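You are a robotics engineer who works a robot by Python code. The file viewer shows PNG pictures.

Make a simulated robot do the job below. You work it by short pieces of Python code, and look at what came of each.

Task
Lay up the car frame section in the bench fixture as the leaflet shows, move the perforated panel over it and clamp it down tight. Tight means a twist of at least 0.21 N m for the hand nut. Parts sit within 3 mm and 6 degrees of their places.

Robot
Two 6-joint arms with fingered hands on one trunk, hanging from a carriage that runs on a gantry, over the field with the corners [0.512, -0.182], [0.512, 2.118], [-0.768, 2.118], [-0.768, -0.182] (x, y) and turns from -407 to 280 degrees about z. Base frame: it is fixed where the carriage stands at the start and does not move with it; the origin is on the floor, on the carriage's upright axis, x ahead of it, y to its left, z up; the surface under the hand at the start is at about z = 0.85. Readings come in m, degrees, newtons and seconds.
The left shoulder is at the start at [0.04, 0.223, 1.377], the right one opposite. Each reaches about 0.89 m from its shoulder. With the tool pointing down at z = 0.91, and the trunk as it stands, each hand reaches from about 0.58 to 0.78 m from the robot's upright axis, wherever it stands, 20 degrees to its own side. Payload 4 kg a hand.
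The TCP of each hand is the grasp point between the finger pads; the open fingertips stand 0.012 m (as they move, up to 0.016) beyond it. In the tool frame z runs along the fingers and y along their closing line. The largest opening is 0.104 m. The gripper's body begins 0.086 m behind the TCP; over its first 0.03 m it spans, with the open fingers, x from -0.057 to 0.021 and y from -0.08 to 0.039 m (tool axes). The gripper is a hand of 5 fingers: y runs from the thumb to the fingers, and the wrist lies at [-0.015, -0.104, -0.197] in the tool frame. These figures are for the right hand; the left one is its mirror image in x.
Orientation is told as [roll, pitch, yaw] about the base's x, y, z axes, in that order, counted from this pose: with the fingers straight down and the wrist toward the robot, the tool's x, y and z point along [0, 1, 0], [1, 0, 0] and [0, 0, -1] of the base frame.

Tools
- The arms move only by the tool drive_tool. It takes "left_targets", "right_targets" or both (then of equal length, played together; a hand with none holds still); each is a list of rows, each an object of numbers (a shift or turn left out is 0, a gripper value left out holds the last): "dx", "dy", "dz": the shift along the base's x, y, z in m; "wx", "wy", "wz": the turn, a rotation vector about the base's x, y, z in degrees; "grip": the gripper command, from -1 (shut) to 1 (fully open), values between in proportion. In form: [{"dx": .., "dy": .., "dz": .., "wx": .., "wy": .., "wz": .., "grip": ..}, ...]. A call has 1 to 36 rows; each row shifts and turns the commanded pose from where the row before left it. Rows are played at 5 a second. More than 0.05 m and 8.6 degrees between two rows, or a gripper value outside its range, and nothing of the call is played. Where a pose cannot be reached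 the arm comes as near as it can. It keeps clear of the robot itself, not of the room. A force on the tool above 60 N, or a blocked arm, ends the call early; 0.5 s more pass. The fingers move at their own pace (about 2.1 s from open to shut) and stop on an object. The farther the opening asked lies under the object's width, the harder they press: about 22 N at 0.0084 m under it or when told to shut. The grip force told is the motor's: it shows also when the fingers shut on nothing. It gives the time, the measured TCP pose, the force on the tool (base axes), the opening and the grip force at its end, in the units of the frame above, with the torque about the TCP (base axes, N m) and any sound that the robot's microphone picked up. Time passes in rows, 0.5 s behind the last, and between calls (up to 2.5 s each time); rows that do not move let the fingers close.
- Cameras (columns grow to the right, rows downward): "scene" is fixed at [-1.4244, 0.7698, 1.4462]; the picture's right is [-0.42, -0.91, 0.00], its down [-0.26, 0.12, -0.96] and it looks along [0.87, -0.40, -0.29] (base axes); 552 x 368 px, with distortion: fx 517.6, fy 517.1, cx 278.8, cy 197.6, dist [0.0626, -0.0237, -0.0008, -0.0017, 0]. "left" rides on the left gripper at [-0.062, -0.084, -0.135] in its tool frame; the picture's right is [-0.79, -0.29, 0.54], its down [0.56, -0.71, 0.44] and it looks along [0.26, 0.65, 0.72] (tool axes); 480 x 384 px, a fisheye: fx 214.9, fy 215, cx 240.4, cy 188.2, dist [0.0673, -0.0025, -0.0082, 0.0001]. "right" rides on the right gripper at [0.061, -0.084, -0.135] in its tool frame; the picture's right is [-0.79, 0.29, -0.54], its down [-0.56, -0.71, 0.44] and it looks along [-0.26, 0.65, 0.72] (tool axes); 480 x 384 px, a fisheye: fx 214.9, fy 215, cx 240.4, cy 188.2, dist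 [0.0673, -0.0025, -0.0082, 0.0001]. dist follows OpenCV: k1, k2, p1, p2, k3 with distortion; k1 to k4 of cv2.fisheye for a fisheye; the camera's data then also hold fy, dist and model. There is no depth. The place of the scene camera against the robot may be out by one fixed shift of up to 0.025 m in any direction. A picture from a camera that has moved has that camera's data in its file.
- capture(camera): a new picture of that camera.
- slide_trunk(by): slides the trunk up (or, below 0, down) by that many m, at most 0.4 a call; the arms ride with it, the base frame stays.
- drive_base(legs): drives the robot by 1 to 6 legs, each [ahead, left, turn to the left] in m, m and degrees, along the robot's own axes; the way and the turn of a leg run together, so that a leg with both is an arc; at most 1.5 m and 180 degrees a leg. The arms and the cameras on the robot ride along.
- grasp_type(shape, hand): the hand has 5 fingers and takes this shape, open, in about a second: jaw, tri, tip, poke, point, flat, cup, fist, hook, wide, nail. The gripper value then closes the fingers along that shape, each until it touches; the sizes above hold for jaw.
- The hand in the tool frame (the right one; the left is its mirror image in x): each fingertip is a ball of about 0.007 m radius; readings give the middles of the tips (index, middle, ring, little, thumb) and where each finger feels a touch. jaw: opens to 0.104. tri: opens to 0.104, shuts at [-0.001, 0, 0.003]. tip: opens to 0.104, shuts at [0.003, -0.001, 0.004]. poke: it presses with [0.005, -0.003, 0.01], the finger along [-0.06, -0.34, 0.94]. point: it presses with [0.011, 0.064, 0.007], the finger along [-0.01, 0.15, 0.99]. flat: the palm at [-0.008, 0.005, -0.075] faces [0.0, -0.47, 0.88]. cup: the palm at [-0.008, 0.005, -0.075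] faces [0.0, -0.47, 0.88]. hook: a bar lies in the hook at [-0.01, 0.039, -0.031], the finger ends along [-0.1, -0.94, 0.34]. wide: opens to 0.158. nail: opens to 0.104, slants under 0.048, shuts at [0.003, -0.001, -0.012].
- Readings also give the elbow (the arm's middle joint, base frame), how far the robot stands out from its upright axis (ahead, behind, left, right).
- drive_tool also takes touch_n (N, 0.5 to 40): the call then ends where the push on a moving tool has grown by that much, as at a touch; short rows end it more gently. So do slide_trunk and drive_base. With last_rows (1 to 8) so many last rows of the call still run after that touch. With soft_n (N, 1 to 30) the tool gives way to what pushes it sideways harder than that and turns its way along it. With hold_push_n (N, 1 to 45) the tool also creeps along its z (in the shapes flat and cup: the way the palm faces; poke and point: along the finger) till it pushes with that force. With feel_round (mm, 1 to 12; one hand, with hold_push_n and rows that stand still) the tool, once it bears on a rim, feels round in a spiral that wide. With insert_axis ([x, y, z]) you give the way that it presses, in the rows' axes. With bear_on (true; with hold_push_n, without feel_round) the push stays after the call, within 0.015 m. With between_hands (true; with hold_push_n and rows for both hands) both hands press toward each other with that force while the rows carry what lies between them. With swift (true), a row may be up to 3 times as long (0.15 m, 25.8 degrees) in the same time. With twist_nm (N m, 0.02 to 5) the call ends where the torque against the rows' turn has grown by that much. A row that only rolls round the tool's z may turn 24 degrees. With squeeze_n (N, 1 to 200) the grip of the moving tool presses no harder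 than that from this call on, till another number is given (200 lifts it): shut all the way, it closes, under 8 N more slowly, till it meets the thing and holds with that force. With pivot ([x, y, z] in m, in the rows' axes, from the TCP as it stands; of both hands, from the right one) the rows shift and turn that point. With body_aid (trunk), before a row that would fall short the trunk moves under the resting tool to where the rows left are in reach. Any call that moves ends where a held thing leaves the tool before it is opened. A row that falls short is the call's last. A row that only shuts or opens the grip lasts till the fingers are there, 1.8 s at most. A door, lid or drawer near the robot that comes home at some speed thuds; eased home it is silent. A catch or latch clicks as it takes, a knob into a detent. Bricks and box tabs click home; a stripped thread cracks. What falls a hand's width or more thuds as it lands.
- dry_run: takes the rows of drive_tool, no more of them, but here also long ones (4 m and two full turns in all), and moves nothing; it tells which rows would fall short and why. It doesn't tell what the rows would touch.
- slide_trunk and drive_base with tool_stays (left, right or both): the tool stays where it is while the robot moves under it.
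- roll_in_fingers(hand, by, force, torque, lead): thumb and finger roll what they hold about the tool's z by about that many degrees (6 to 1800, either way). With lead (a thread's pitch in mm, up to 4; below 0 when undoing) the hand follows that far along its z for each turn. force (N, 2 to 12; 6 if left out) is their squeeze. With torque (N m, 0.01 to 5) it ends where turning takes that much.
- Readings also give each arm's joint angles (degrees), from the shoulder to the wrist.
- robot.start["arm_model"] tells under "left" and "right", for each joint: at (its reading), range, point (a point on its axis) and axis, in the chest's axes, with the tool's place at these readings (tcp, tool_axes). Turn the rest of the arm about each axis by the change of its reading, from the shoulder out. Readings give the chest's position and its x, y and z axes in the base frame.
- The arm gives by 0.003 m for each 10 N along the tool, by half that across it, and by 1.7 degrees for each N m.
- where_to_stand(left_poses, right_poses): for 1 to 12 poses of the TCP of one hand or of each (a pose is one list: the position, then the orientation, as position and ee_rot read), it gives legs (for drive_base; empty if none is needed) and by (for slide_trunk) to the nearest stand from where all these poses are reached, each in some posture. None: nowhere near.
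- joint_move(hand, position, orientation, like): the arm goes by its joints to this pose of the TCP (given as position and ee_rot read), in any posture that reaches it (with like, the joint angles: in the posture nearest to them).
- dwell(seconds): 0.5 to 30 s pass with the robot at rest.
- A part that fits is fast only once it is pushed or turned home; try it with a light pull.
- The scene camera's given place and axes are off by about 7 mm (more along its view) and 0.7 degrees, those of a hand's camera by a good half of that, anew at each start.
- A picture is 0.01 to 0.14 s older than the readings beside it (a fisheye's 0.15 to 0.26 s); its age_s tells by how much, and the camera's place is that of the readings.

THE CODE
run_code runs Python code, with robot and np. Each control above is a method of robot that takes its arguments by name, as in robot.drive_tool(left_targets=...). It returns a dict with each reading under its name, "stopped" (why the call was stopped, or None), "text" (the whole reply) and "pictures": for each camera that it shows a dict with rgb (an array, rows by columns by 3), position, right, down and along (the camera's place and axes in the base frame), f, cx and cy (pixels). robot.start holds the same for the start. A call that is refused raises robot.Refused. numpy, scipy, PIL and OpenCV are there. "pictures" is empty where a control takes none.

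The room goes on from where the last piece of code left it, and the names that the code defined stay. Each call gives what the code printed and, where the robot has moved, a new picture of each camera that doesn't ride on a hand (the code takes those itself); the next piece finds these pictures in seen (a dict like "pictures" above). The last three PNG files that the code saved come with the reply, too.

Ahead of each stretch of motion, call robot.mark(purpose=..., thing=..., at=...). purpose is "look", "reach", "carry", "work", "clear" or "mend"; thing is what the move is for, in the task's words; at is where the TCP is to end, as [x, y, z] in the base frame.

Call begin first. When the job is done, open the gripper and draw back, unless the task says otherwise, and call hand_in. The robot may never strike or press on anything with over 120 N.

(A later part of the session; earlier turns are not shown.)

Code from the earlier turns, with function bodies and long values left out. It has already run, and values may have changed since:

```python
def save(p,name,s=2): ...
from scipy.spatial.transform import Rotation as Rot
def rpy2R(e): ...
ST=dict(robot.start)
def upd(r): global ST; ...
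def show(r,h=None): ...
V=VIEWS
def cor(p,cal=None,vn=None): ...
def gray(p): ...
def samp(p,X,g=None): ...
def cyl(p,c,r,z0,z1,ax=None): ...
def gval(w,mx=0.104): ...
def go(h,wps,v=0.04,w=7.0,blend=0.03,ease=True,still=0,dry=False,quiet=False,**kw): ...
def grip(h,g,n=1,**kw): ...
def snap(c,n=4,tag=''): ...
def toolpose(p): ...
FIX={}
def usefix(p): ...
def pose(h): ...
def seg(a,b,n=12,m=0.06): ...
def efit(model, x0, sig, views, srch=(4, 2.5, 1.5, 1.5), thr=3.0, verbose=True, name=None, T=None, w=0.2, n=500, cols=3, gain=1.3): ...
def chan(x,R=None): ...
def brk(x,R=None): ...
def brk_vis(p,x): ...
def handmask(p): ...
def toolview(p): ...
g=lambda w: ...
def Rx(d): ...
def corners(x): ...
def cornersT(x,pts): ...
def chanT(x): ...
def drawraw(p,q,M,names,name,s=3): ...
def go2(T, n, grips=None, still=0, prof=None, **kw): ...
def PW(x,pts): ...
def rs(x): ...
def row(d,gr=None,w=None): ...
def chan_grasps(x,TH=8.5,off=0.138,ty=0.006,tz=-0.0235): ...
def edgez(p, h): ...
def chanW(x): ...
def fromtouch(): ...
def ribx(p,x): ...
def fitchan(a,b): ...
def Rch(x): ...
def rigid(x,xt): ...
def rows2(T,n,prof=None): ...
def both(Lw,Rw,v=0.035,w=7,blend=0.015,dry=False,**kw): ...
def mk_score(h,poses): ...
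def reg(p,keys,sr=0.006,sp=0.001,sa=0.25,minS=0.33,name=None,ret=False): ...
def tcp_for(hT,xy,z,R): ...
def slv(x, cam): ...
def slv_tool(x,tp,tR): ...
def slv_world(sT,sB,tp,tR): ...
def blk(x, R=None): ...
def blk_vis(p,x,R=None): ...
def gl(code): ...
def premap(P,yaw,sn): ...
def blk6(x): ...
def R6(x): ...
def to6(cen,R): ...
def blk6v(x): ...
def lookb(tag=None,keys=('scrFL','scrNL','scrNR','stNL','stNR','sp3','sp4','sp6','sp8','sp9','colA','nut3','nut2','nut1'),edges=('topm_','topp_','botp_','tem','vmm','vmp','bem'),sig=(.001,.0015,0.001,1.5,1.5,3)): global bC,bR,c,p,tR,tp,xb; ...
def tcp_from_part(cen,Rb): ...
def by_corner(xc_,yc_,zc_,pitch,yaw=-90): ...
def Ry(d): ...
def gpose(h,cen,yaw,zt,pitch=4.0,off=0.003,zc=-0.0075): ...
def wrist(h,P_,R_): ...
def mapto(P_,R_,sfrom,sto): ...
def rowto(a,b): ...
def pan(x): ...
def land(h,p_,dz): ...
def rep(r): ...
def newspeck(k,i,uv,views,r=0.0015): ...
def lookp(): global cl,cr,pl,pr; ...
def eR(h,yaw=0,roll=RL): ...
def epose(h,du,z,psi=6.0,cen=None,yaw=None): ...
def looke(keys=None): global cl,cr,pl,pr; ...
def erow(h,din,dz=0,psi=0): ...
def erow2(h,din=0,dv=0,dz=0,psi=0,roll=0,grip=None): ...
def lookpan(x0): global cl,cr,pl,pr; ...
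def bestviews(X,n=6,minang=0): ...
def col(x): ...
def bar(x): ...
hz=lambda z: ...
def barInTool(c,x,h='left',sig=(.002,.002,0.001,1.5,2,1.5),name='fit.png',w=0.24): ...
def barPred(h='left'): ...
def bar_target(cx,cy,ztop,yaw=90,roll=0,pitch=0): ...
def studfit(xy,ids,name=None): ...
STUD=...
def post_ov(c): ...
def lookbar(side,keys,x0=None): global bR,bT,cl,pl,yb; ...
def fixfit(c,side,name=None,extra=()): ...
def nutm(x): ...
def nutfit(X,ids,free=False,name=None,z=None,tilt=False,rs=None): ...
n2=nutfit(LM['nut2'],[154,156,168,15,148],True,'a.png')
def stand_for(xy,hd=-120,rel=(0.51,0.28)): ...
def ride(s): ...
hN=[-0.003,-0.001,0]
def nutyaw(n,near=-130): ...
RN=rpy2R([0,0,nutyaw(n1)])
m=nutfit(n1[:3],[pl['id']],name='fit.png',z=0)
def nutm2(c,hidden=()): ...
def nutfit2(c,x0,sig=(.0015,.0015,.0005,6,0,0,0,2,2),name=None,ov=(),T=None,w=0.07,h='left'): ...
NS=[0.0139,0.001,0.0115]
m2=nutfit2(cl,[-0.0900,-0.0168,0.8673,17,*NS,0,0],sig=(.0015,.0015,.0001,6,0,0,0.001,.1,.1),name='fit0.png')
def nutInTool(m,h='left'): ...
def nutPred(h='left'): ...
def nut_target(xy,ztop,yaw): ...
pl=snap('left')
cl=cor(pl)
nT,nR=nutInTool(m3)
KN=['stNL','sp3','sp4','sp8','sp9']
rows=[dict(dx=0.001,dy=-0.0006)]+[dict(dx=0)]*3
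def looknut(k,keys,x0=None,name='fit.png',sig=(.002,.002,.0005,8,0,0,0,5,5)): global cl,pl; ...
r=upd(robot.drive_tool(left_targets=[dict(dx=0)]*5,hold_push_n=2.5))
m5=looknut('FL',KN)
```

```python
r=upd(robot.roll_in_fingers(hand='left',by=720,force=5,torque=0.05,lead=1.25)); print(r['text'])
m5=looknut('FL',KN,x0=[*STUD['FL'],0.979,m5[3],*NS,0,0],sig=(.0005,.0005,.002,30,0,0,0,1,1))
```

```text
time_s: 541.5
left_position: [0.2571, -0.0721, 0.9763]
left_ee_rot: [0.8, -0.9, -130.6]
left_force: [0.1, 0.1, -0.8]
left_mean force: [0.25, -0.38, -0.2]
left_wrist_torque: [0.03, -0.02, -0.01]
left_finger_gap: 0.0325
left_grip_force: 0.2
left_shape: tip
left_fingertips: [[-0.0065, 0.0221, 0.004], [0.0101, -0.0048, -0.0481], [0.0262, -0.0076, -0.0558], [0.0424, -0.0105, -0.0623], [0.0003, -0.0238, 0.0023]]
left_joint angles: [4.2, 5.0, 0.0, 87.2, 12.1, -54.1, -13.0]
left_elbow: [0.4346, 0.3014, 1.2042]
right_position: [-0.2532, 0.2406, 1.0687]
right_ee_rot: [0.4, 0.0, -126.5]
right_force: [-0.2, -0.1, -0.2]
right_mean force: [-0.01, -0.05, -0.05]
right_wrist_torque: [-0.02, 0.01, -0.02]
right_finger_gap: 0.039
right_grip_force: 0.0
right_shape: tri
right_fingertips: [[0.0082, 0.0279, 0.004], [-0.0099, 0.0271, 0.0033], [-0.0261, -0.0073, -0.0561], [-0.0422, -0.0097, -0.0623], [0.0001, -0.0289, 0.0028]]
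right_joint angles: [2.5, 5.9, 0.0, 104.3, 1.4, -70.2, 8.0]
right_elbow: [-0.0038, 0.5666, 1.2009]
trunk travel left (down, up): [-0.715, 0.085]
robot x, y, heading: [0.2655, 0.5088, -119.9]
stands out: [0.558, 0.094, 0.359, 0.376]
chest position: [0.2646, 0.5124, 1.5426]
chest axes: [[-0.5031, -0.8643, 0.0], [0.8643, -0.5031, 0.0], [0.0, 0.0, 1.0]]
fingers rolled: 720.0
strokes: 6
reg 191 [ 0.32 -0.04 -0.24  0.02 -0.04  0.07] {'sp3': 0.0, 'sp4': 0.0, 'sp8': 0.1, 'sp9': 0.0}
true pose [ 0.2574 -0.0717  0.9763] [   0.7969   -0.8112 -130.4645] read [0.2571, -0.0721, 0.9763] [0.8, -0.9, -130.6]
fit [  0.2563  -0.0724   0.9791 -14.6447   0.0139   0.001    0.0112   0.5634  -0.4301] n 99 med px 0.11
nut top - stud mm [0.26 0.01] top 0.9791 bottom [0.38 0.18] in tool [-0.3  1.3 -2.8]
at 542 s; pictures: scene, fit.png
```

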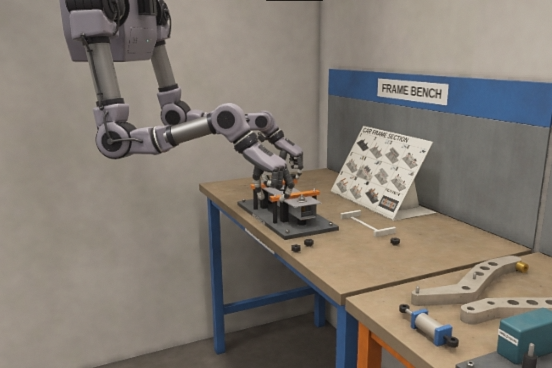

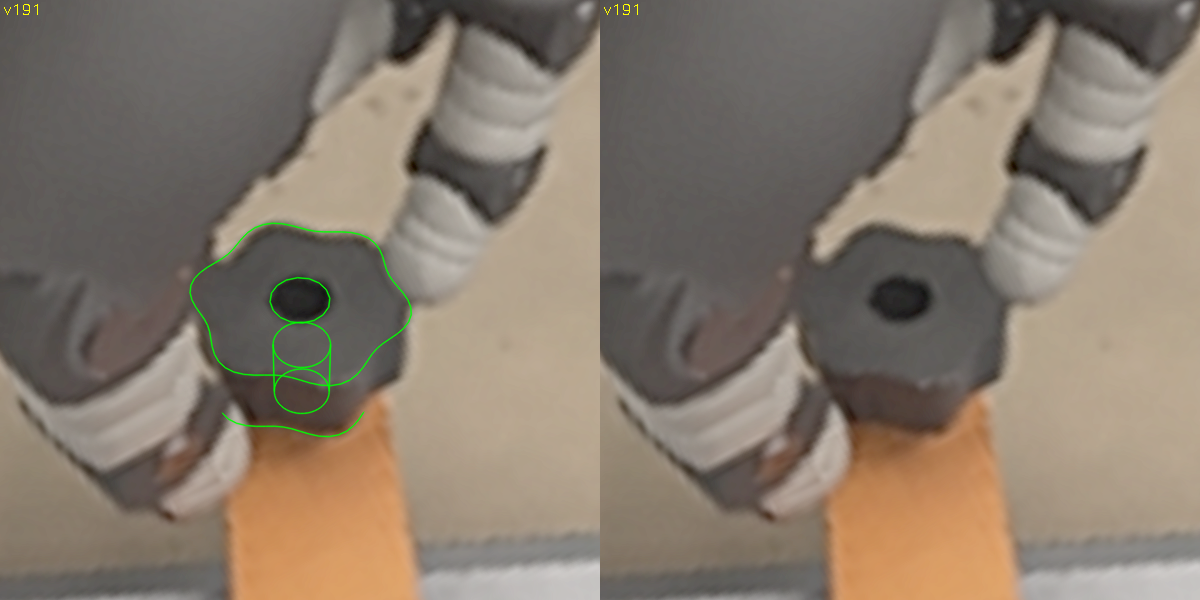

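```python
for i,yw in((189,7),(190,5.6),(191,-14.6)):
    FIX['left']=(np.array(ST['left_position']),)+toolpose(V[i])
    _=nutfit2(cor(V[i]),[*STUD['FL'],0.980,yw,*NS,0,0],sig=(.0001,.0001,.003,10,0,0,0,0.3,0.3))
usefix(V[191])
print({k:v for k,v in r.items() if k not in('text','pictures') and not k.startswith(('left_','right_'))})
```

```text
fit [ 0.2558 -0.0725  0.9808  5.3096  0.0139  0.001   0.0112 -0.1895 -1.5684] n 104 med px 0.12
fit [ 0.256  -0.0728  0.9805  5.2879  0.0139  0.001   0.0112  0.0629 -0.4169] n 100 med px 0.14
fit [  0.2562  -0.0725   0.9791 -16.5104   0.0139   0.001    0.0112   0.4912  -0.1108] n 97 med px 0.11
true pose [ 0.2574 -0.0717  0.9763] [   0.7969   -0.8112 -130.4645] read [0.2571, -0.0721, 0.9763] [0.8, -0.9, -130.6]
{'stopped': None, 'time_s': 541.5, 'trunk travel left (down, up)': [-0.715, 0.085], 'robot x, y, heading': [0.2655, 0.5088, -119.9], 'stands out': [0.558, 0.094, 0.359, 0.376], 'chest position': [0.2646, 0.5124, 1.5426], 'chest axes': [[-0.5031, -0.8643, 0.0], [0.8643, -0.5031, 0.0], [0.0, 0.0, 1.0]], 'fingers rolled': 720.0, 'strokes': 6}
at 542 s; pictures: none, as the robot has not moved
```

```python
def nutz(k,keys,z0,name='fit.png'):
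    global pl,cl
    FIX.pop('left',None); pl=snap('left'); reg(pl,keys); usefix(pl); cl=cor(pl); best=None
    g_=gray(cl); sc=[]
    for yw in range(0,60,3):
        M=nutm([*STUD[k],z0,yw,*NS]); o=M['top']-np.array([*STUD[k],z0]); u=o/np.linalg.norm(o,axis=1,keepdims=True); d=cl['position']-np.array([*STUD[k],z0]); d[2]=0; d/=np.linalg.norm(d)
        far=(u@d)<-0.2
        sc.append(max((samp(cl,M['top']+[0,0,dz]+0.0007*u,g_)-samp(cl,M['top']+[0,0,dz]-0.0007*u,g_))[far].mean() for dz in(-0.0015,-0.00075,0,0.00075,0.0015)))
    yw=3*int(np.argmax(sc))
    return nutfit2(cl,[*STUD[k],z0,yw,*NS,0,0],sig=(.0001,.0001,.003,6,0,0,0,0.3,0.3),name=name,ov=cyl(cl,STUD[k],0.004,0.9586,0.9695),w=0.08)
def rr(r): print({k:r[k] for k in r if k in('stopped','time_s','fingers rolled','strokes','left_position','left_ee_rot','left_mean force','left_wrist_torque','left_finger_gap','left_joint angles') or k not in KNOWN})
KNOWN=set(r.keys())
r=upd(robot.roll_in_fingers(hand='left',by=900,force=5,torque=0.05,lead=1.25)); rr(r)
m5=nutz('FL',KN,0.9765)
```

```text
{'stopped': None, 'time_s': 607.0, 'left_position': [0.257, -0.0716, 0.9756], 'left_ee_rot': [1.8, -2.1, -130.8], 'left_mean force': [0.16, -0.27, 0.2], 'left_wrist_torque': [-0.01, 0.01, -0.01], 'left_finger_gap': 0.0346, 'left_joint angles': [3.5, 4.6, 0.0, 87.4, 11.3, -52.3, -13.6], 'fingers rolled': 900.0, 'strokes': 7}
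reg 192 [-0.03 -0.36 -0.04 -0.02 -0.07 -0.08] {'sp3': 0.1, 'sp4': 0.0, 'sp8': 0.0, 'sp9': 0.1}
true pose [ 0.2569 -0.0717  0.9753] [   1.9182   -2.0439 -130.8102] read [0.257, -0.0716, 0.9756] [1.8, -2.1, -130.8]
fit [ 0.2561 -0.0725  0.9757 32.8525  0.0139  0.001   0.0112  1.0648  0.0259] n 106 med px 0.10
at 607 s; pictures: scene, fit.png
```

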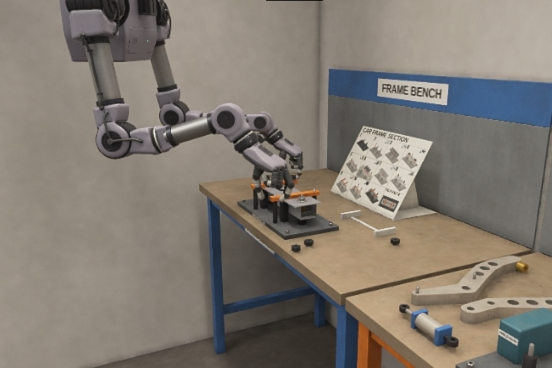

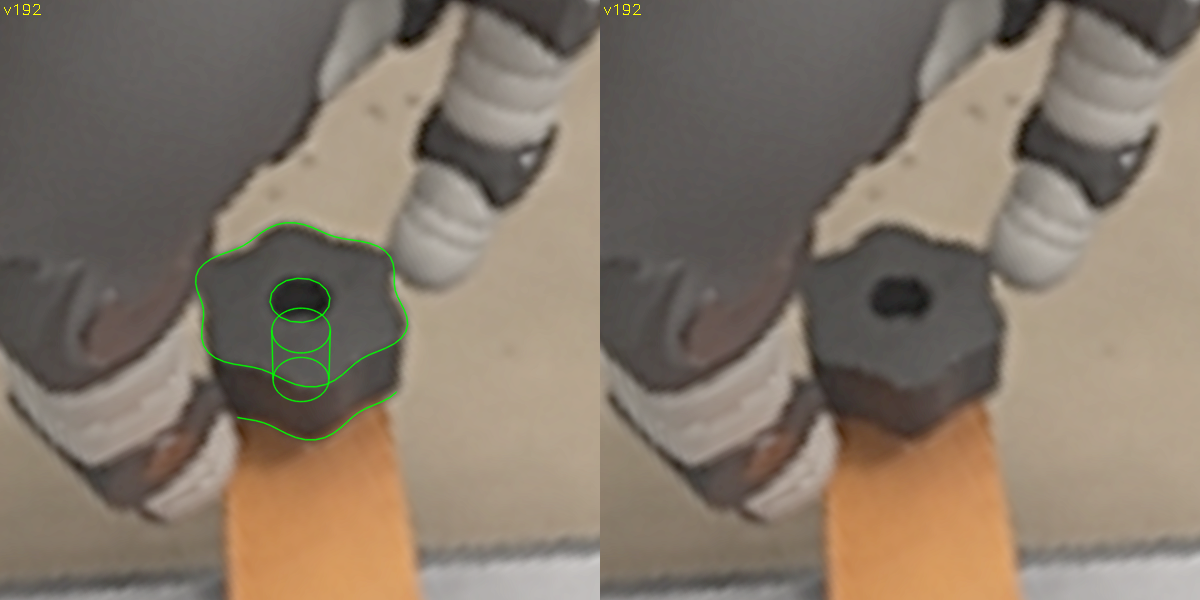

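```python
def leave(purpose_at,yaw=-130):
    robot.mark(purpose='clear',thing='hand nut',at=purpose_at)
    FIX.pop('left',None); P0,R0_=pose('left')
    return go('left',[(P0+[0,0,0.004],None,gval(0.042)),(P0+[0,0,0.025],None,gval(0.044)),([P0[0],P0[1],1.03],yaw,None)],v=0.025,blend=0.006)
def to_nut(n,keys,near=-130):
    global pl,cl,RN,m
    robot.mark(purpose='reach',thing='hand nut',at=[float(n[0]),float(n[1]),0.866])
    ride(stand_for(n[:2]))
    RN=rpy2R([0,0,nutyaw(n,near)]); Pg=tcp_for(hN,n[:2],0.865,RN); print('yaw',nutyaw(n,near))
    r=go('left',[(Pg+[0,0,0.11],RN,gval(0.044)),(Pg+[0,0,0.03],RN,gval(0.044))],v=0.04,blend=0.02,still=3)
    pl=snap('left'); save(pl,'l.png'); reg(pl,keys); usefix(pl); cl=cor(pl)
    m=nutfit2(cl,[*n[:4],*NS,0,0],sig=(.002,.002,.0001,3,0,0,0,.1,.1),name='fit.png')
leave([*STUD['FL'],1.03],nutyaw(n2))
to_nut(n2,['nut3','scrNR'])
```

```text
check: rows 4 margin 28 err 0.0000 maxx 0.44 elbow z 1.20 wrist 54 [  5.   7.   0.  97.  16. -65. -14.]
stopped: None; time_s: 608.2; robot x, y, heading: [0.2656, 0.5088, -119.9]; chest position: [0.2647, 0.5124, 1.5426]; left_position: [0.2577, -0.0715, 1.0304]; left_ee_rot: [-0.3, 0.4, -133.7]; left_force: [-0.1, -1.9, -0.2]; left_wrist_torque: [-0.02, -0.02, 0.04]; left_finger_gap: 0.0427; left_grip_force: 0.1; left_joint angles: [5.0, 7.1, 0.0, 96.7, 15.8, -65.8, -13.6]
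  + left joints allow a turn about the tool's z of [150.0, -180.0]
ride None [-0.1033, 0.6485, -120.8] [-0.1129, 0.0602, 1.0302]
yaw -134.07009903694512
check: rows 5 margin 28 err 0.0000 maxx 0.07 elbow z 1.21 wrist 41 [ 10.   5.   0.  66.  19. -41. -23.]
stopped: None; time_s: 613.3; robot x, y, heading: [-0.1037, 0.6487, -120.8]; chest position: [-0.101, 0.6435, 1.5426]; left_position: [-0.1127, 0.0534, 0.8956]; left_ee_rot: [-0.2, -0.1, -134.1]; left_force: [-0.1, 0.0, 0.0]; left_wrist_torque: [0.04, -0.02, -0.01]; left_finger_gap: 0.0427; left_grip_force: 0.0; left_joint angles: [9.9, 5.5, 0.0, 66.5, 20.1, -41.4, -23.6]
  + left_mean force [-0.13, -0.11, 0.17]
  + right_mean force [0.11, -0.06, -0.13]
  + left joints allow a turn about the tool's z of [60.0, -110.0]
reg 193 [ 1.12  2.07  1.12  0.05 -0.14 -0.13] {'nut3': 0.1, 'scrNR': 0.1}
true pose [-0.1124  0.0558  0.8966] [  -0.1152    0.0681 -134.1688] read [-0.1127, 0.0534, 0.8956] [-0.2, -0.1, -134.1]
fit [-0.1149  0.057   0.8674  4.5594  0.0139  0.001   0.0112 -0.0099 -0.0332] n 111 med px 0.10
at 613 s; pictures: scene, l.png, fit.png
```

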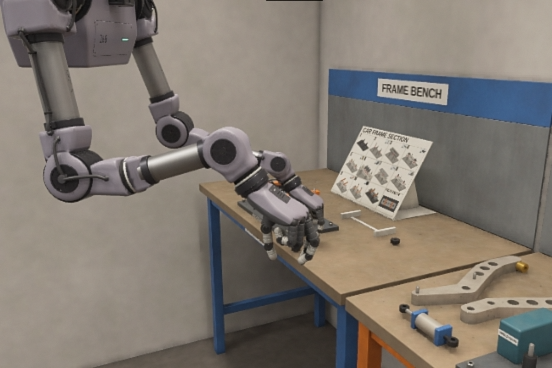

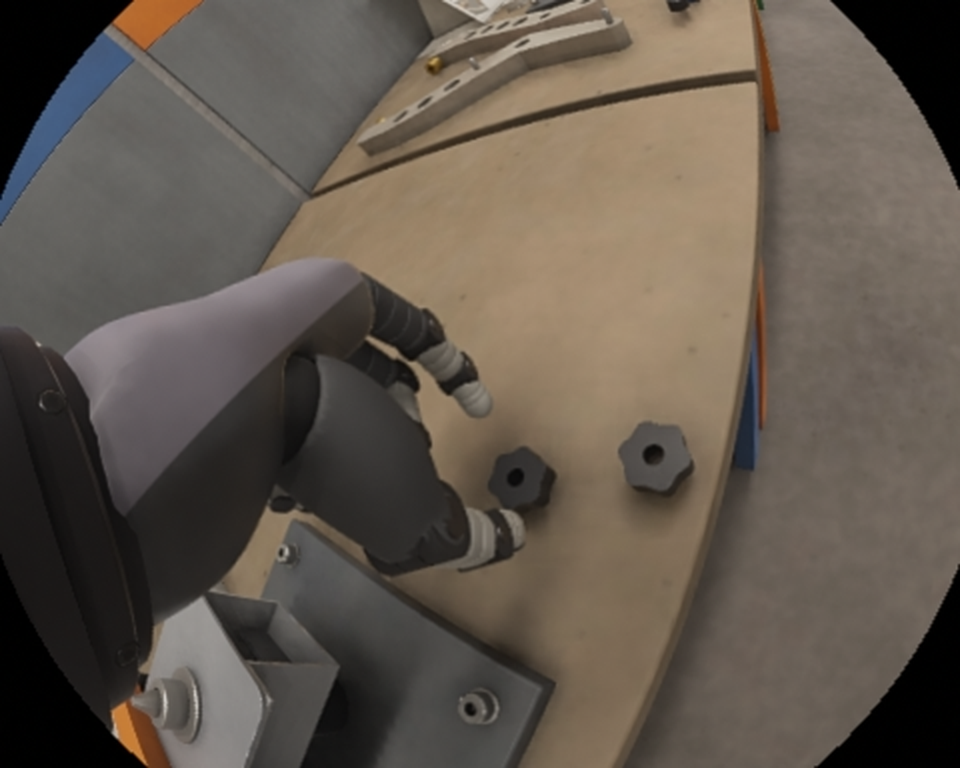

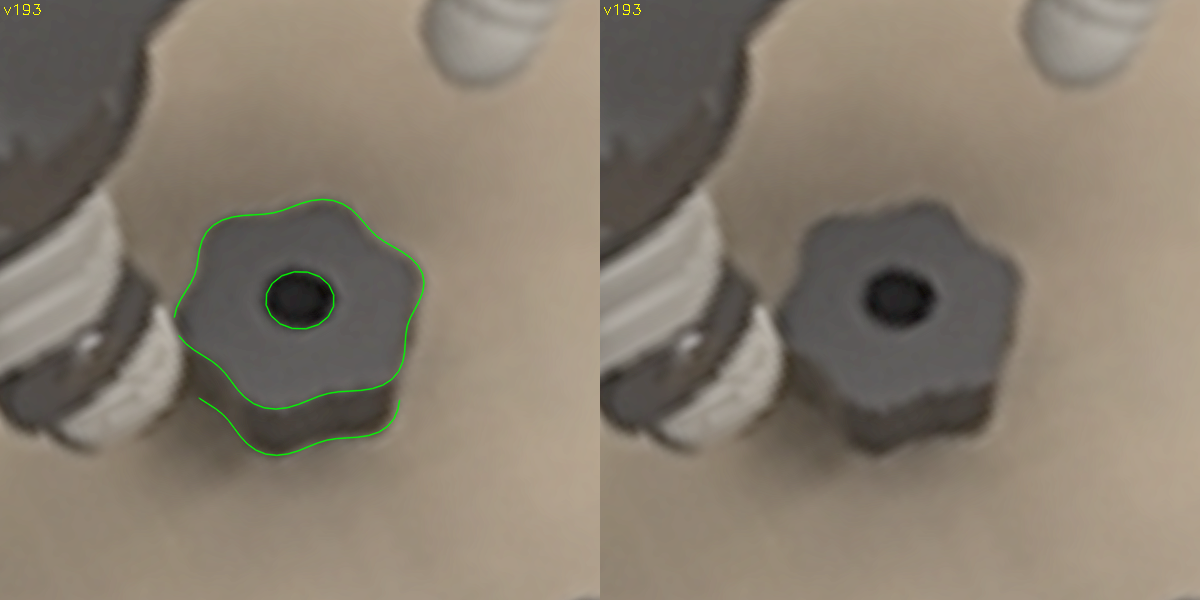

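```python
def pick_nut(keys):
    global pl,cl,nT,nR,m2
    Pg=tcp_for([-0.0037,0.0005,0],m[:2],0.8655,RN)
    r=go('left',[(Pg+[0,0,0.016],RN,None),(Pg,RN,None)],v=0.007,blend=0.004,still=1,touch_n=4,quiet=True); print(r['stopped'])
    r=grip('left',-1,n=4,squeeze_n=10); print(r['left_touch'])
    FIX.pop('left',None); pl=snap('left'); reg(pl,keys); usefix(pl); cl=cor(pl); P,R=pose('left'); c0=P+R@np.array([-0.0036,0.001,0])
    m2=nutfit2(cl,[c0[0],c0[1],0.8673,m[3]-3,*NS,0,0],sig=(.0015,.0015,.0001,6,0,0,0,.1,.1),name='fit0.png'); nT,nR=nutInTool(m2); print('in tool',nT)
    return r['stopped'] is None and 0.019<r['left_finger_gap']<0.029
def carry_nut(k,keys):
    robot.mark(purpose='carry',thing='hand nut',at=[float(STUD[k][0]),float(STUD[k][1]),0.981])
    P0,R0_=pose('left')
    r=go('left',[(P0+[0,0,0.015],None,None),([P0[0],P0[1],1.035],-130,None)],v=0.04,blend=0.01,quiet=True); assert r['stopped'] is None and r['left_finger_gap']>0.019
    ride(stand_for(STUD[k]))
    Ph,RP=nut_target(STUD[k],0.9895,-130)
    r=go('left',[(Ph+[0,0,0.033],RP,None),(Ph+[0,0,0.006],RP,None),(Ph,RP,None)],v=0.015,blend=0.004,still=2)
    m3=looknut(k,keys,sig=(.002,.002,.0003,8,0,0,0,1,1)); save(pl,'l.png'); return m3
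if pick_nut(['nut3','scrNR']):
    KNL=['scrNL','scrFL','stNR','sp3','sp4','sp6','sp8','sp9','nut3']
    m3=carry_nut('NL',KNL)
```

```text
check: rows 6 margin 28 err 0.0000 maxx 0.07 elbow z 1.21 wrist 35 [ 13.   5.   0.  57.  22. -35. -27.]
None
stopped: None; time_s: 617.4; robot x, y, heading: [-0.1037, 0.6487, -120.8]; chest position: [-0.101, 0.6436, 1.5426]; left_position: [-0.1108, 0.0544, 0.8652]; left_ee_rot: [0.2, 0.0, -134.1]; left_force: [0.0, 0.1, -0.5]; left_wrist_torque: [0.03, 0.03, -0.03]; left_finger_gap: 0.0269; left_grip_force: 10.0; left_joint angles: [13.0, 5.0, 0.0, 56.5, 22.1, -35.0, -27.4]
  + left_mean force [0.11, -0.08, 0.07]
  + left_touch [[-0.0067, 0.015, 0.0039], None, None, None, [0.0012, -0.0128, 0.0035]]
  + right_mean force [0.18, 0.22, 0.0]
  + left joints allow a turn about the tool's z of [40.0, -90.0]
tips [[-0.0066, 0.019, 0.0042], [0.0099, -0.0032, -0.057], [0.0267, -0.0051, -0.0652], [0.042, -0.0085, -0.0689], [0.0011, -0.0188, 0.0021]]
[[-0.0067, 0.015, 0.0039], None, None, None, [0.0012, -0.0128, 0.0035]]
reg 194 [-0.49  0.43  0.98  0.02 -0.08 -0.05] {'nut3': 0.1, 'scrNR': 0.1}
true pose [-0.1118  0.0547  0.8656] [   0.3449    0.1784 -134.115 ] read [-0.1108, 0.0544, 0.8652] [0.2, 0.0, -134.1]
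fit [-0.1159  0.055   0.8673 -4.5174  0.0139  0.001   0.0112 -0.0233 -0.0191] n 92 med px 0.12
in tool [-0.0031  0.0026 -0.0018]
check: rows 6 margin 28 err 0.0000 maxx 0.07 elbow z 1.20 wrist 39 [  5.   6.   0.  97.  12. -65.  -9.]
ride None [0.2665, 0.6575, -119.6] [0.267, 0.0696, 1.0335]
check: rows 5 margin 27 err 0.0000 maxx 0.44 elbow z 1.20 wrist 57 [  5.   4.   0.  88.  11. -57. -13.]
stopped: None; time_s: 623.6; robot x, y, heading: [0.267, 0.6575, -119.6]; chest position: [0.2686, 0.6607, 1.5416]; left_position: [0.2608, 0.0785, 0.9861]; left_ee_rot: [0.3, 0.2, -129.8]; left_force: [-0.8, 0.3, 0.0]; left_wrist_torque: [-0.02, -0.02, -0.04]; left_finger_gap: 0.0269; left_grip_force: 9.7; left_joint angles: [5.2, 4.1, 0.0, 88.3, 11.2, -57.4, -12.4]
  + left_mean force [0.21, 0.12, 0.0]
  + left_touch [[-0.0078, 0.0154, 0.0038], None, None, None, [0.0001, -0.0126, 0.0029]]
  + right_mean force [-0.08, 0.08, -0.11]
  + left joints allow a turn about the tool's z of [110.0, -150.0]
reg 195 [ 0.37 -1.19 -0.08  0.13  0.01 -0.17] {'scrNL': 0.4, 'sp4': 1.0, 'nut3': 0.2}
true pose [0.26   0.0778 0.9862] [   0.2172    0.3282 -129.9546] read [0.2608, 0.0785, 0.9861] [0.3, 0.2, -129.8]
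fit [ 0.2555  0.0783  0.9879  2.424   0.0139  0.001   0.0112  0.6457 -0.668 ] n 97 med px 0.11
nut top - stud mm [-0.33  0.53] top 0.9879 bottom [-0.13  0.72] in tool [-3.8  2.5 -1.8]
at 624 s; pictures: scene, fit0.png, fit.png, l.png
```

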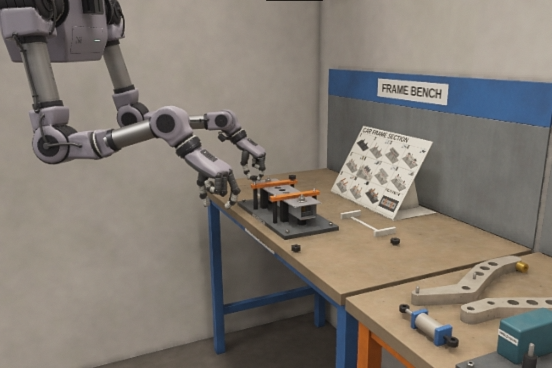

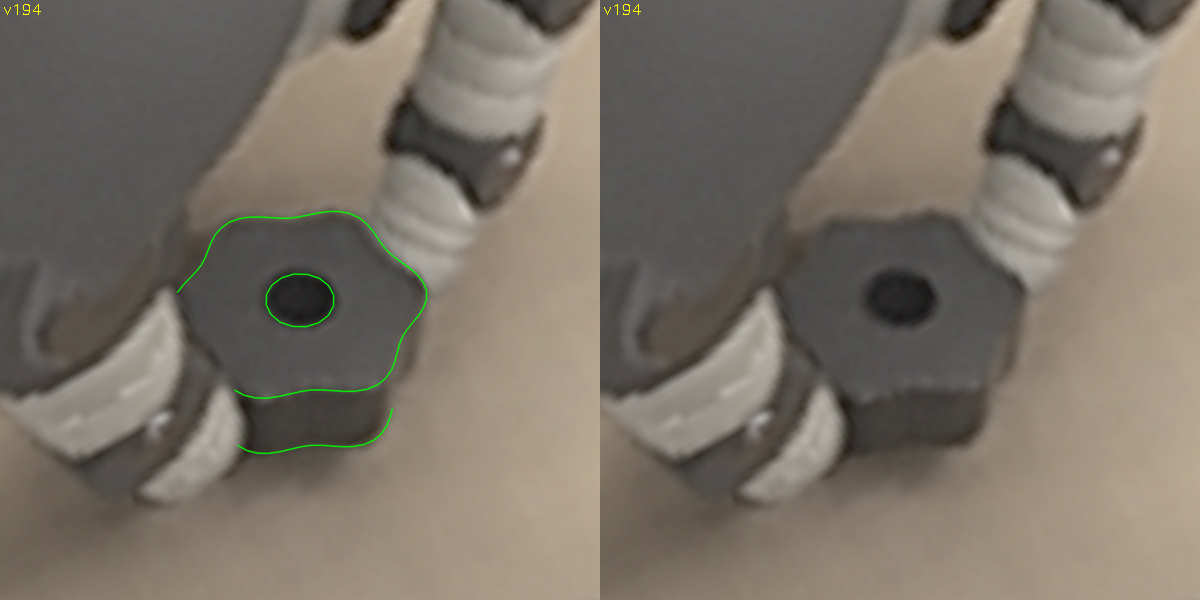

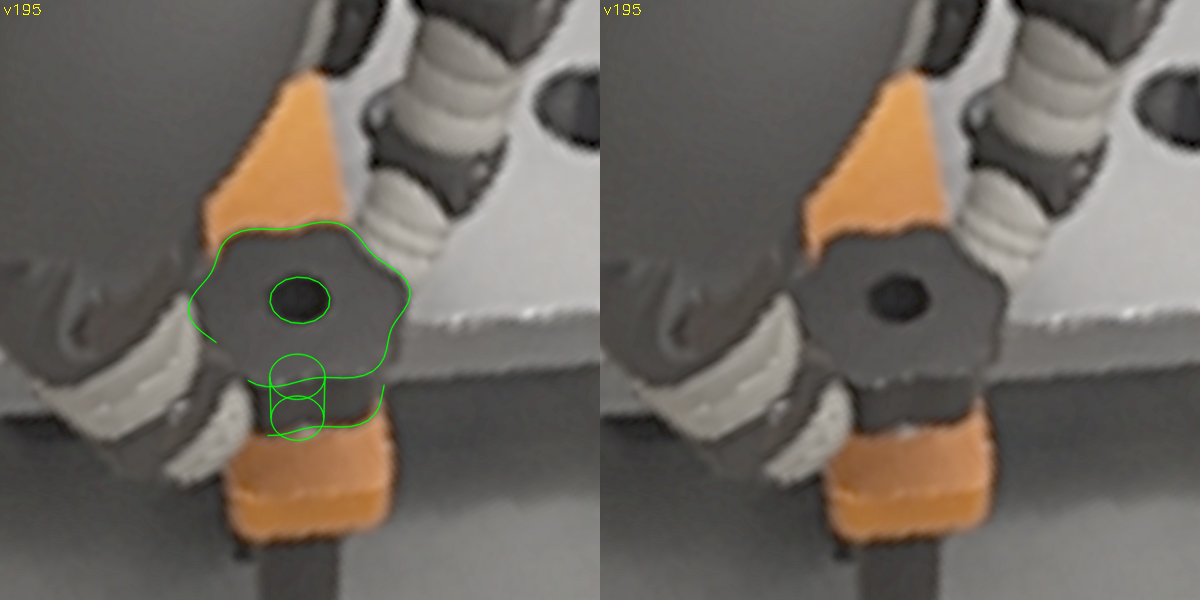

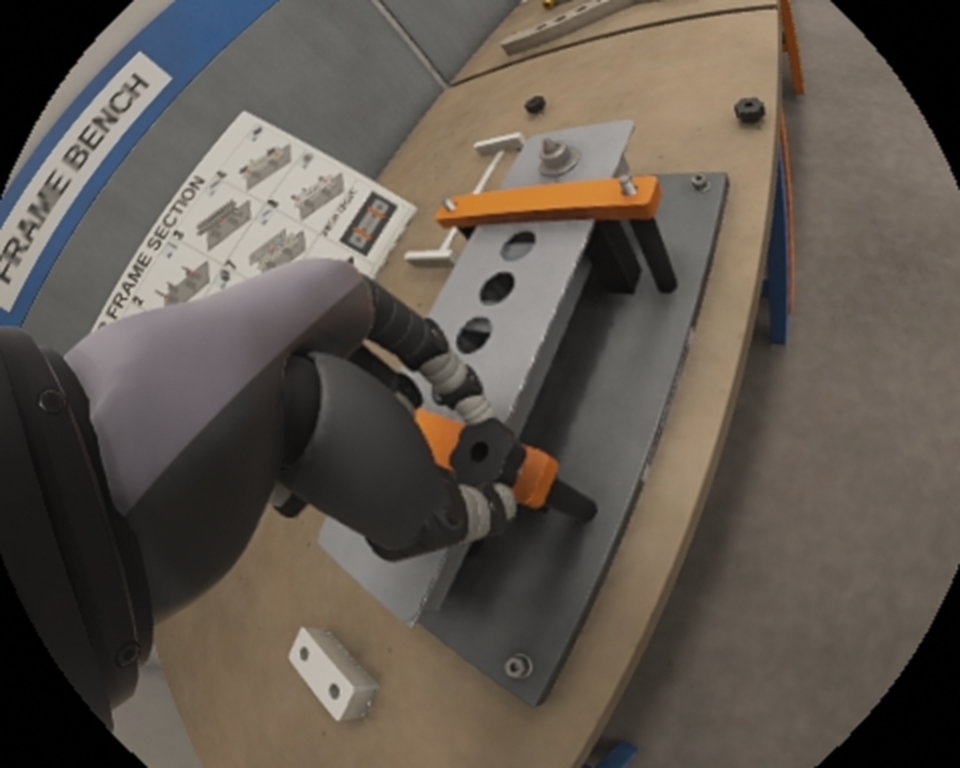

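```python
KNL=['scrNL','scrNR','nut3']
reg(pl,KNL); usefix(pl); cl=cor(pl)
m3=nutfit2(cl,nutPred(),sig=(.002,.002,.0003,8,0,0,0,1,1)); print((m3[:2]-STUD['NL'])*1000)
def postchk(c,k,z0=0.872,z1=0.91):
    def model(x):
        c0=np.array([x[0],x[1],0.]); d=c0-c['position']; d[2]=0; d/=np.linalg.norm(d); n=np.array([-d[1],d[0],0])
        M={str(s):seg(c0+s*0.0078*n+[0,0,z0],c0+s*0.0078*n+[0,0,z1],14,0.0) for s in(1,-1)}
        M['foot']=c0+[0,0,0.868]+np.array([0.0078*(-d*np.cos(t)+n*np.sin(t)) for t in np.linspace(-1.1,1.1,12)])
        return M
    x=efit(model,STUD[k],[.002,.002],[(c,['1','-1','foot'])],srch=(1.5,1,1),name='fit.png',T=[*STUD[k],0.92],w=0.12,n=700); print('post - model mm',((x-STUD[k])*1000).round(2)); return x
postchk(cl,'NR',0.872,0.94); xs_=postchk(cl,'NL')
```

```text
reg 195 [ 0.35 -0.61  0.52 -0.06 -0.06 -0.08] {'scrNL': 0.1, 'scrNR': 0.1, 'nut3': 0.1}
true pose [0.26   0.0784 0.9868] [   0.3945    0.2205 -129.8595] read [0.2608, 0.0785, 0.9861] [0.3, 0.2, -129.8]
fit [ 0.2554  0.0789  0.9885  2.5207  0.0139  0.001   0.0112  0.4514 -0.7347] n 97 med px 0.11
[-0.3595  1.1175]
fit [0.0869 0.0784] n 40 med px 0.10
post - model mm [0.83 0.66]
fit [0.2559 0.0783] n 39 med px 0.11
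post - model mm [0.05 0.47]
at 624 s; pictures: fit.png
```

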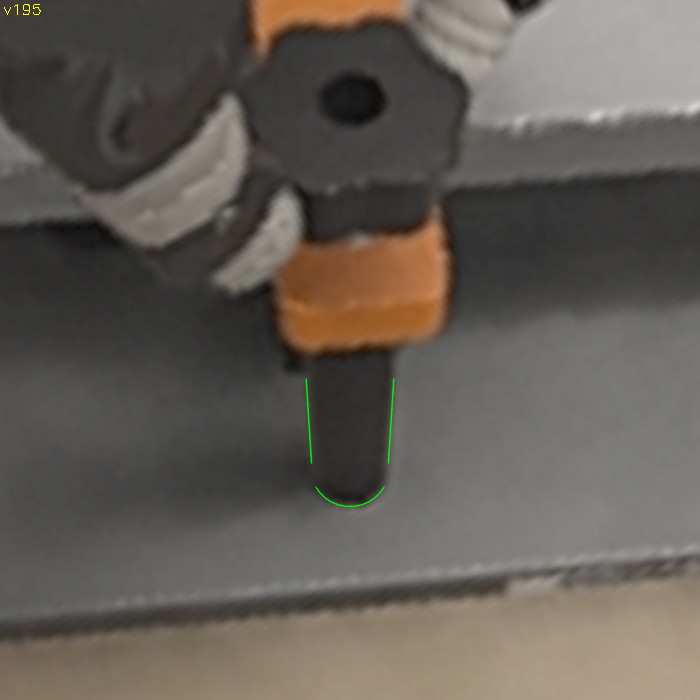

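```python
nT,nR=nutInTool(np.r_[m3[:7],0,0])
r=upd(robot.drive_tool(left_targets=[dict(dx=0.0003,dy=-0.0006)]+[dict(dx=0)]*9,hold_push_n=2.5)); show(r,'left')
m5=looknut('NL',KNL,sig=(.002,.002,.0003,8,0,0,0,2,2))
```

```text
stopped: None; time_s: 625.8; robot x, y, heading: [0.267, 0.6575, -119.6]; chest position: [0.2687, 0.6606, 1.5416]; left_position: [0.2594, 0.0772, 0.9814]; left_ee_rot: [0.3, 0.2, -129.8]; left_force: [-0.1, 0.4, 2.5]; left_wrist_torque: [0.03, 0.03, -0.04]; left_finger_gap: 0.0274; left_grip_force: 10.5; left_joint angles: [5.5, 4.1, 0.0, 87.2, 11.3, -56.5, -12.6]
  + left_mean force [-0.15, 0.14, 1.42]
  + left_touch [[-0.007, 0.0149, 0.0027], None, None, None, [0.0003, -0.0127, 0.0027]]
  + right_mean force [0.11, -0.07, -0.09]
  + left joints allow a turn about the tool's z of [110.0, -150.0]
reg 196 [ 0.69 -0.04  0.79  0.   -0.01 -0.05] {'scrNL': 0.1, 'scrNR': 0.1, 'nut3': 0.1}
true pose [0.2592 0.0776 0.9825] [   0.3173    0.2222 -129.8754] read [0.2594, 0.0772, 0.9814] [0.3, 0.2, -129.8]
fit [ 0.2551  0.0785  0.9848  0.9109  0.0139  0.001   0.0112 -0.5431 -0.5565] n 96 med px 0.11
nut top - stud mm [-0.66  0.68] top 0.9848 bottom [-0.49  0.52] in tool [-3.7  1.9 -2.3]
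at 626 s; pictures: scene, fit.png
```

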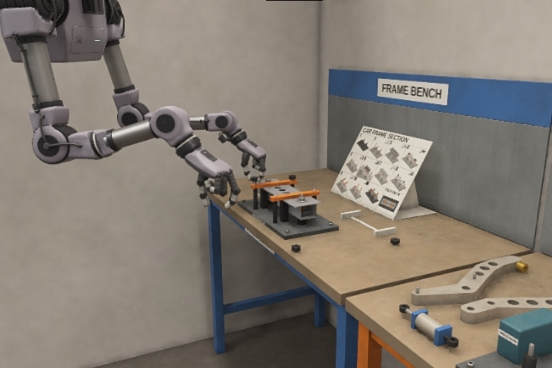

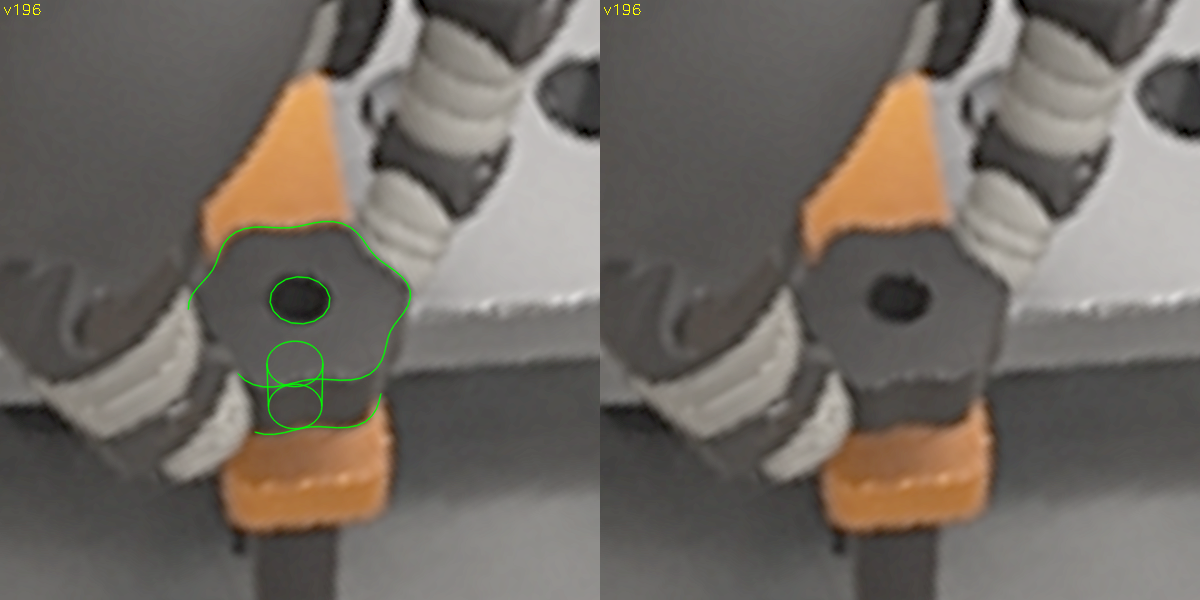

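```python
r=upd(robot.drive_tool(left_targets=[dict(dx=0.0004,dy=-0.0003)]*2+[dict(dx=0)]*6,hold_push_n=2.5)); show(r,'left')
m5=looknut('NL',KNL,sig=(.002,.002,.0003,8,0,0,0,2,2))
```

```text
stopped: None; time_s: 627.6; robot x, y, heading: [0.2669, 0.6575, -119.6]; chest position: [0.2685, 0.6604, 1.5416]; left_position: [0.2613, 0.0767, 0.9832]; left_ee_rot: [0.3, 0.1, -129.8]; left_force: [-1.1, -1.7, 1.0]; left_wrist_torque: [-0.01, 0.01, 0.04]; left_finger_gap: 0.0274; left_grip_force: 9.8; left_joint angles: [5.4, 4.2, 0.0, 87.2, 11.5, -56.3, -12.6]
  + left_mean force [-0.78, -0.33, 1.37]
  + left_touch [[-0.0065, 0.0151, 0.0038], None, None, None, [0.001, -0.0131, 0.0016]]
  + right_mean force [0.07, -0.36, -0.01]
  + left joints allow a turn about the tool's z of [100.0, -150.0]
reg 197 [-0.12  0.31 -0.34  0.03 -0.01 -0.03] {'scrNL': 0.1, 'scrNR': 0.1, 'nut3': 0.1}
true pose [0.2601 0.0769 0.982 ] [   0.3129    0.153  -129.8605] read [0.2613, 0.0767, 0.9832] [0.3, 0.1, -129.8]
fit [ 0.256   0.0776  0.9841 -0.0641  0.0139  0.001   0.0112 -1.7311 -0.2718] n 96 med px 0.11
nut top - stud mm [ 0.16 -0.21] top 0.9841 bottom [ 0.24 -0.73] in tool [-3.6  2.1 -2.2]
at 628 s; pictures: scene, fit.png
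```

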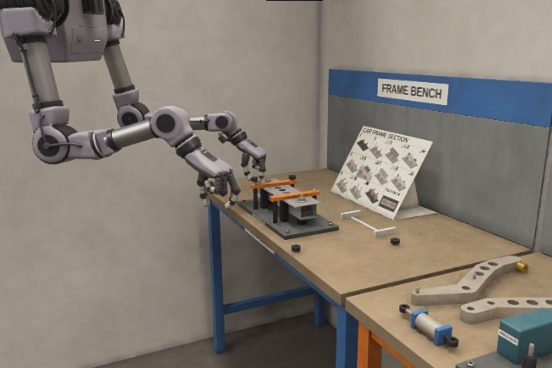

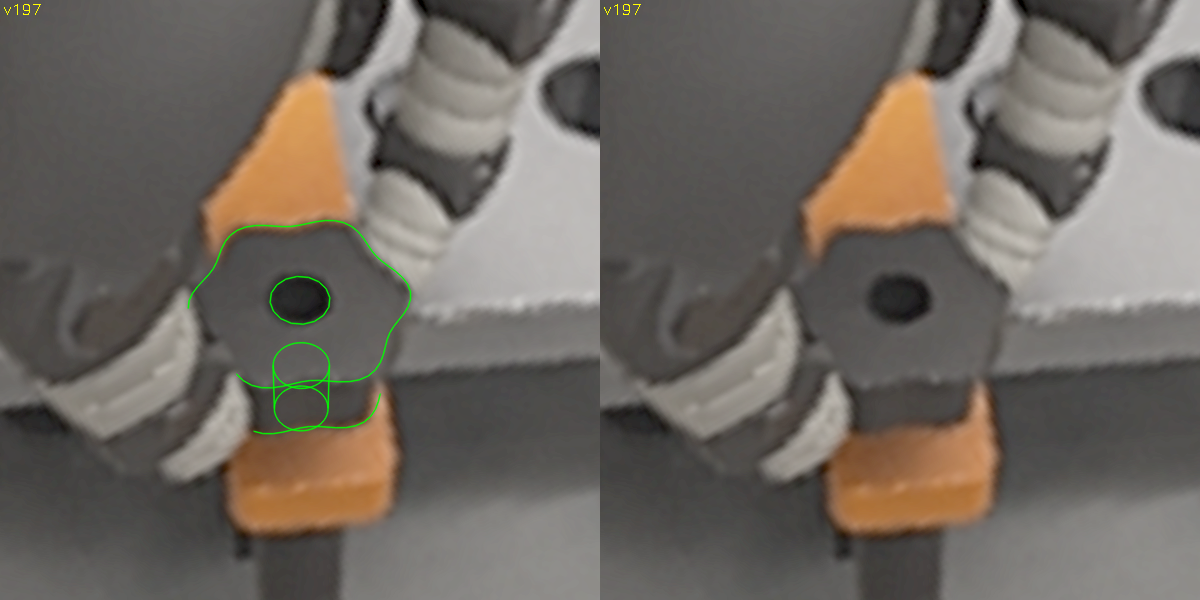

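```python
r=upd(robot.drive_tool(left_targets=[dict(dx=-0.0002,dy=-0.0004)]*2+[dict(dx=0)]*6,hold_push_n=2.5)); show(r,'left')
m5=looknut('NL',KNL,sig=(.002,.002,.0003,8,0,0,0,2,2))
```

```text
stopped: None; time_s: 629.4; robot x, y, heading: [0.267, 0.6575, -119.6]; chest position: [0.2685, 0.6605, 1.5416]; left_position: [0.2608, 0.0764, 0.9762]; left_ee_rot: [0.2, 0.1, -129.8]; left_force: [-1.8, -0.3, 1.1]; left_wrist_torque: [0.02, -0.01, 0.03]; left_finger_gap: 0.027; left_grip_force: 9.8; left_joint angles: [5.7, 4.2, 0.0, 86.0, 11.6, -55.4, -12.9]
  + left_mean force [-1.13, -0.31, 0.69]
  + left_touch [[-0.0074, 0.0154, 0.0035], None, None, None, [-0.0002, -0.0124, 0.0022]]
  + right_mean force [0.17, 0.11, 0.07]
  + left joints allow a turn about the tool's z of [100.0, -150.0]
reg 198 [ 0.06 -0.25  0.13 -0.03 -0.05 -0.05] {'scrNL': 0.0, 'scrNR': 0.1, 'nut3': 0.1}
true pose [0.2593 0.0759 0.9766] [   0.3142    0.0895 -129.8813] read [0.2608, 0.0764, 0.9762] [0.2, 0.1, -129.8]
fit [ 0.2558  0.0762  0.979  -1.6792  0.0139  0.001   0.0112 -0.5796 -1.0723] n 87 med px 0.11
nut top - stud mm [ 0.01 -1.62] top 0.979 bottom [ 0.33 -1.79] in tool [-2.8  2.  -2.5]
at 629 s; pictures: scene, fit.png
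```

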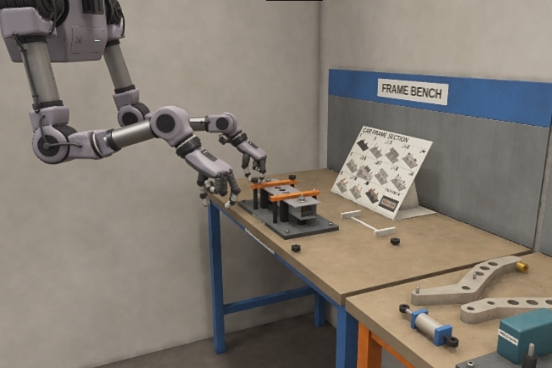

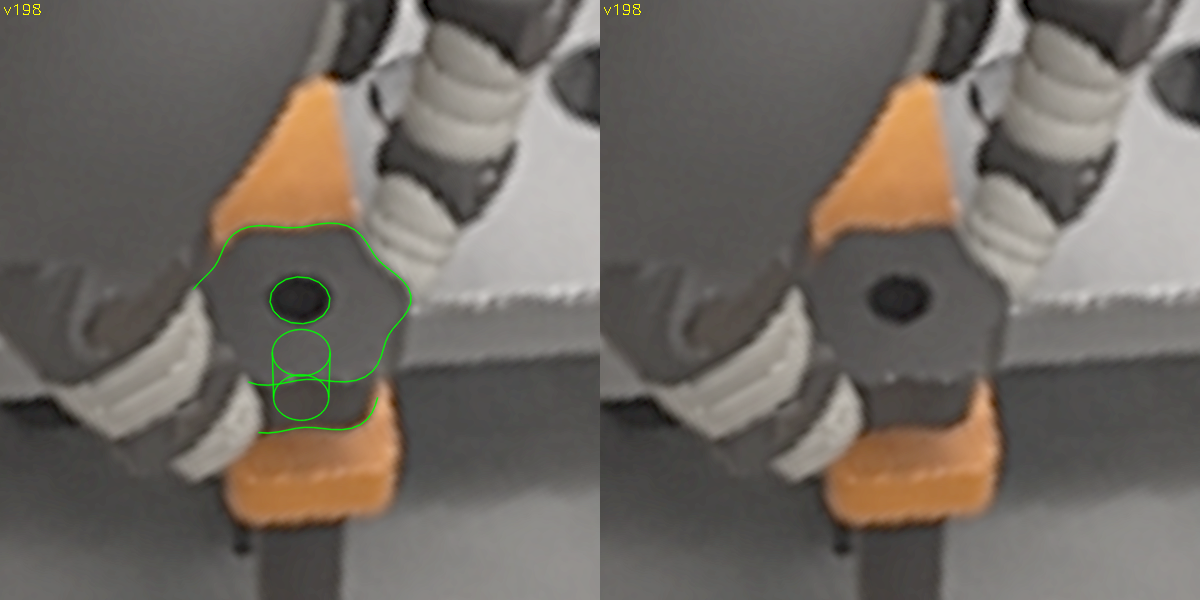

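```python
robot.mark(purpose='work',thing='hand nut',at=[*STUD['NL'],0.974])
r=upd(robot.roll_in_fingers(hand='left',by=1800,force=5,torque=0.1,lead=1.25)); rr(r)
m5=nutz('NL',KNL,0.9755)
```

```text
{'stopped': None, 'time_s': 695.2, 'left_position': [0.2564, 0.0774, 0.9749], 'left_ee_rot': [0.2, -0.4, 149.8], 'left_mean force': [-0.16, -0.19, -0.2], 'left_wrist_torque': [-0.02, -0.01, 0.04], 'left_finger_gap': 0.0334, 'left_joint angles': [30.7, 11.6, 0.0, 53.3, 47.0, -90.1, -99.5], 'fingers rolled': 980.0, 'strokes': 6}
reg 199 [-0.37 -1.43  0.02 -0.09  0.04 -0.1 ] {'scrNL': 0.1}
true pose [0.2558 0.0767 0.975 ] [  0.3374  -0.3359 149.6876] read [0.2564, 0.0774, 0.9749] [0.2, -0.4, 149.8]
fit [ 0.2558  0.0778  0.9776 40.066   0.0139  0.001   0.0112 -0.1179 -0.0992] n 92 med px 0.13
at 695 s; pictures: scene, fit.png
```

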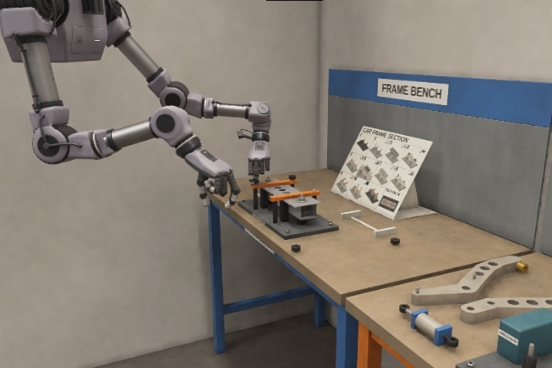

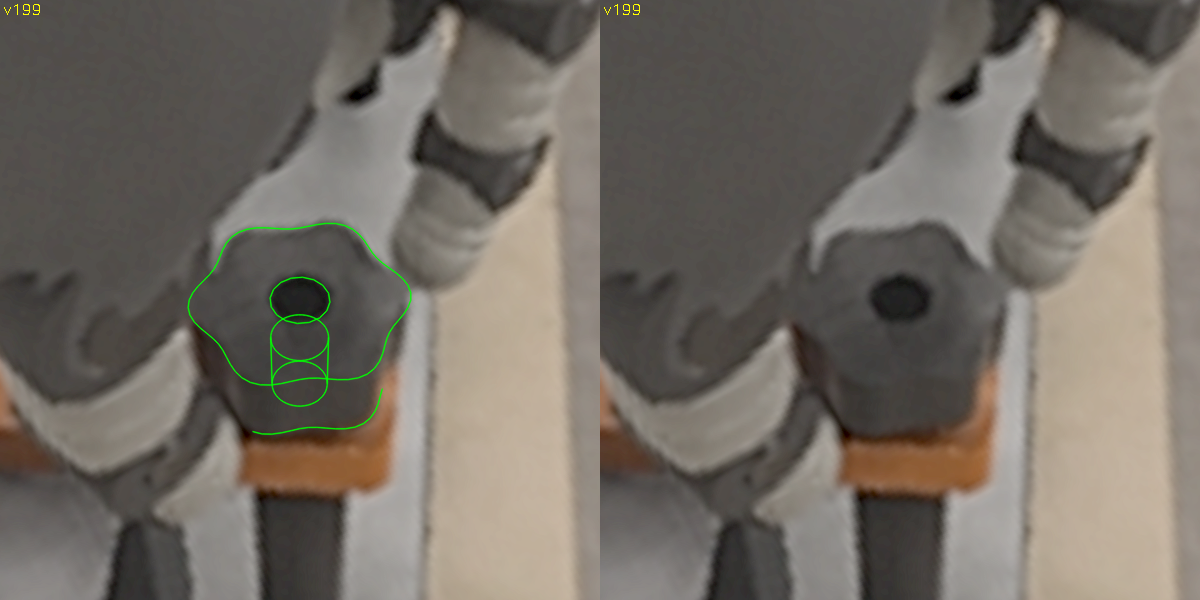

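```python
print(r['text']); save(pl,'l.png')
```

```text
time_s: 695.2
left_position: [0.2564, 0.0774, 0.9749]
left_ee_rot: [0.2, -0.4, 149.8]
left_force: [-0.4, 0.5, 0.0]
left_mean force: [-0.16, -0.19, -0.2]
left_wrist_torque: [-0.02, -0.01, 0.04]
left_finger_gap: 0.0334
left_grip_force: 0.0
left_shape: tip
left_fingertips: [[-0.008, 0.0251, 0.0056], [0.0103, -0.0045, -0.0476], [0.0254, -0.007, -0.0547], [0.0419, -0.0098, -0.0618], [0.0005, -0.0253, 0.0025]]
left_joint angles: [30.7, 11.6, 0.0, 53.3, 47.0, -90.1, -99.5]
left_elbow: [0.4045, 0.3098, 1.267]
right_position: [-0.2463, 0.3847, 1.0697]
right_ee_rot: [0.3, 0.1, -125.8]
right_force: [-1.3, 0.2, 0.7]
right_mean force: [0.07, 0.01, 0.07]
right_wrist_torque: [0.01, -0.01, 0.01]
right_finger_gap: 0.039
right_grip_force: 0.0
right_shape: tri
right_fingertips: [[0.0082, 0.0279, 0.004], [-0.0099, 0.0271, 0.0033], [-0.0261, -0.0073, -0.0561], [-0.0422, -0.0097, -0.0623], [0.0001, -0.0289, 0.0028]]
right_joint angles: [2.5, 5.9, 0.0, 104.3, 1.4, -70.2, 8.0]
right_elbow: [0.0028, 0.7138, 1.2013]
trunk travel left (down, up): [-0.715, 0.085]
robot x, y, heading: [0.267, 0.6575, -119.6]
stands out: [0.576, 0.094, 0.435, 0.376]
chest position: [0.2687, 0.6606, 1.5416]
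chest axes: [[-0.493, -0.87, 0.0], [0.87, -0.493, 0.0], [0.0, 0.0, 1.0]]
fingers rolled: 980.0
strokes: 6
at 695 s; pictures: l.png
```

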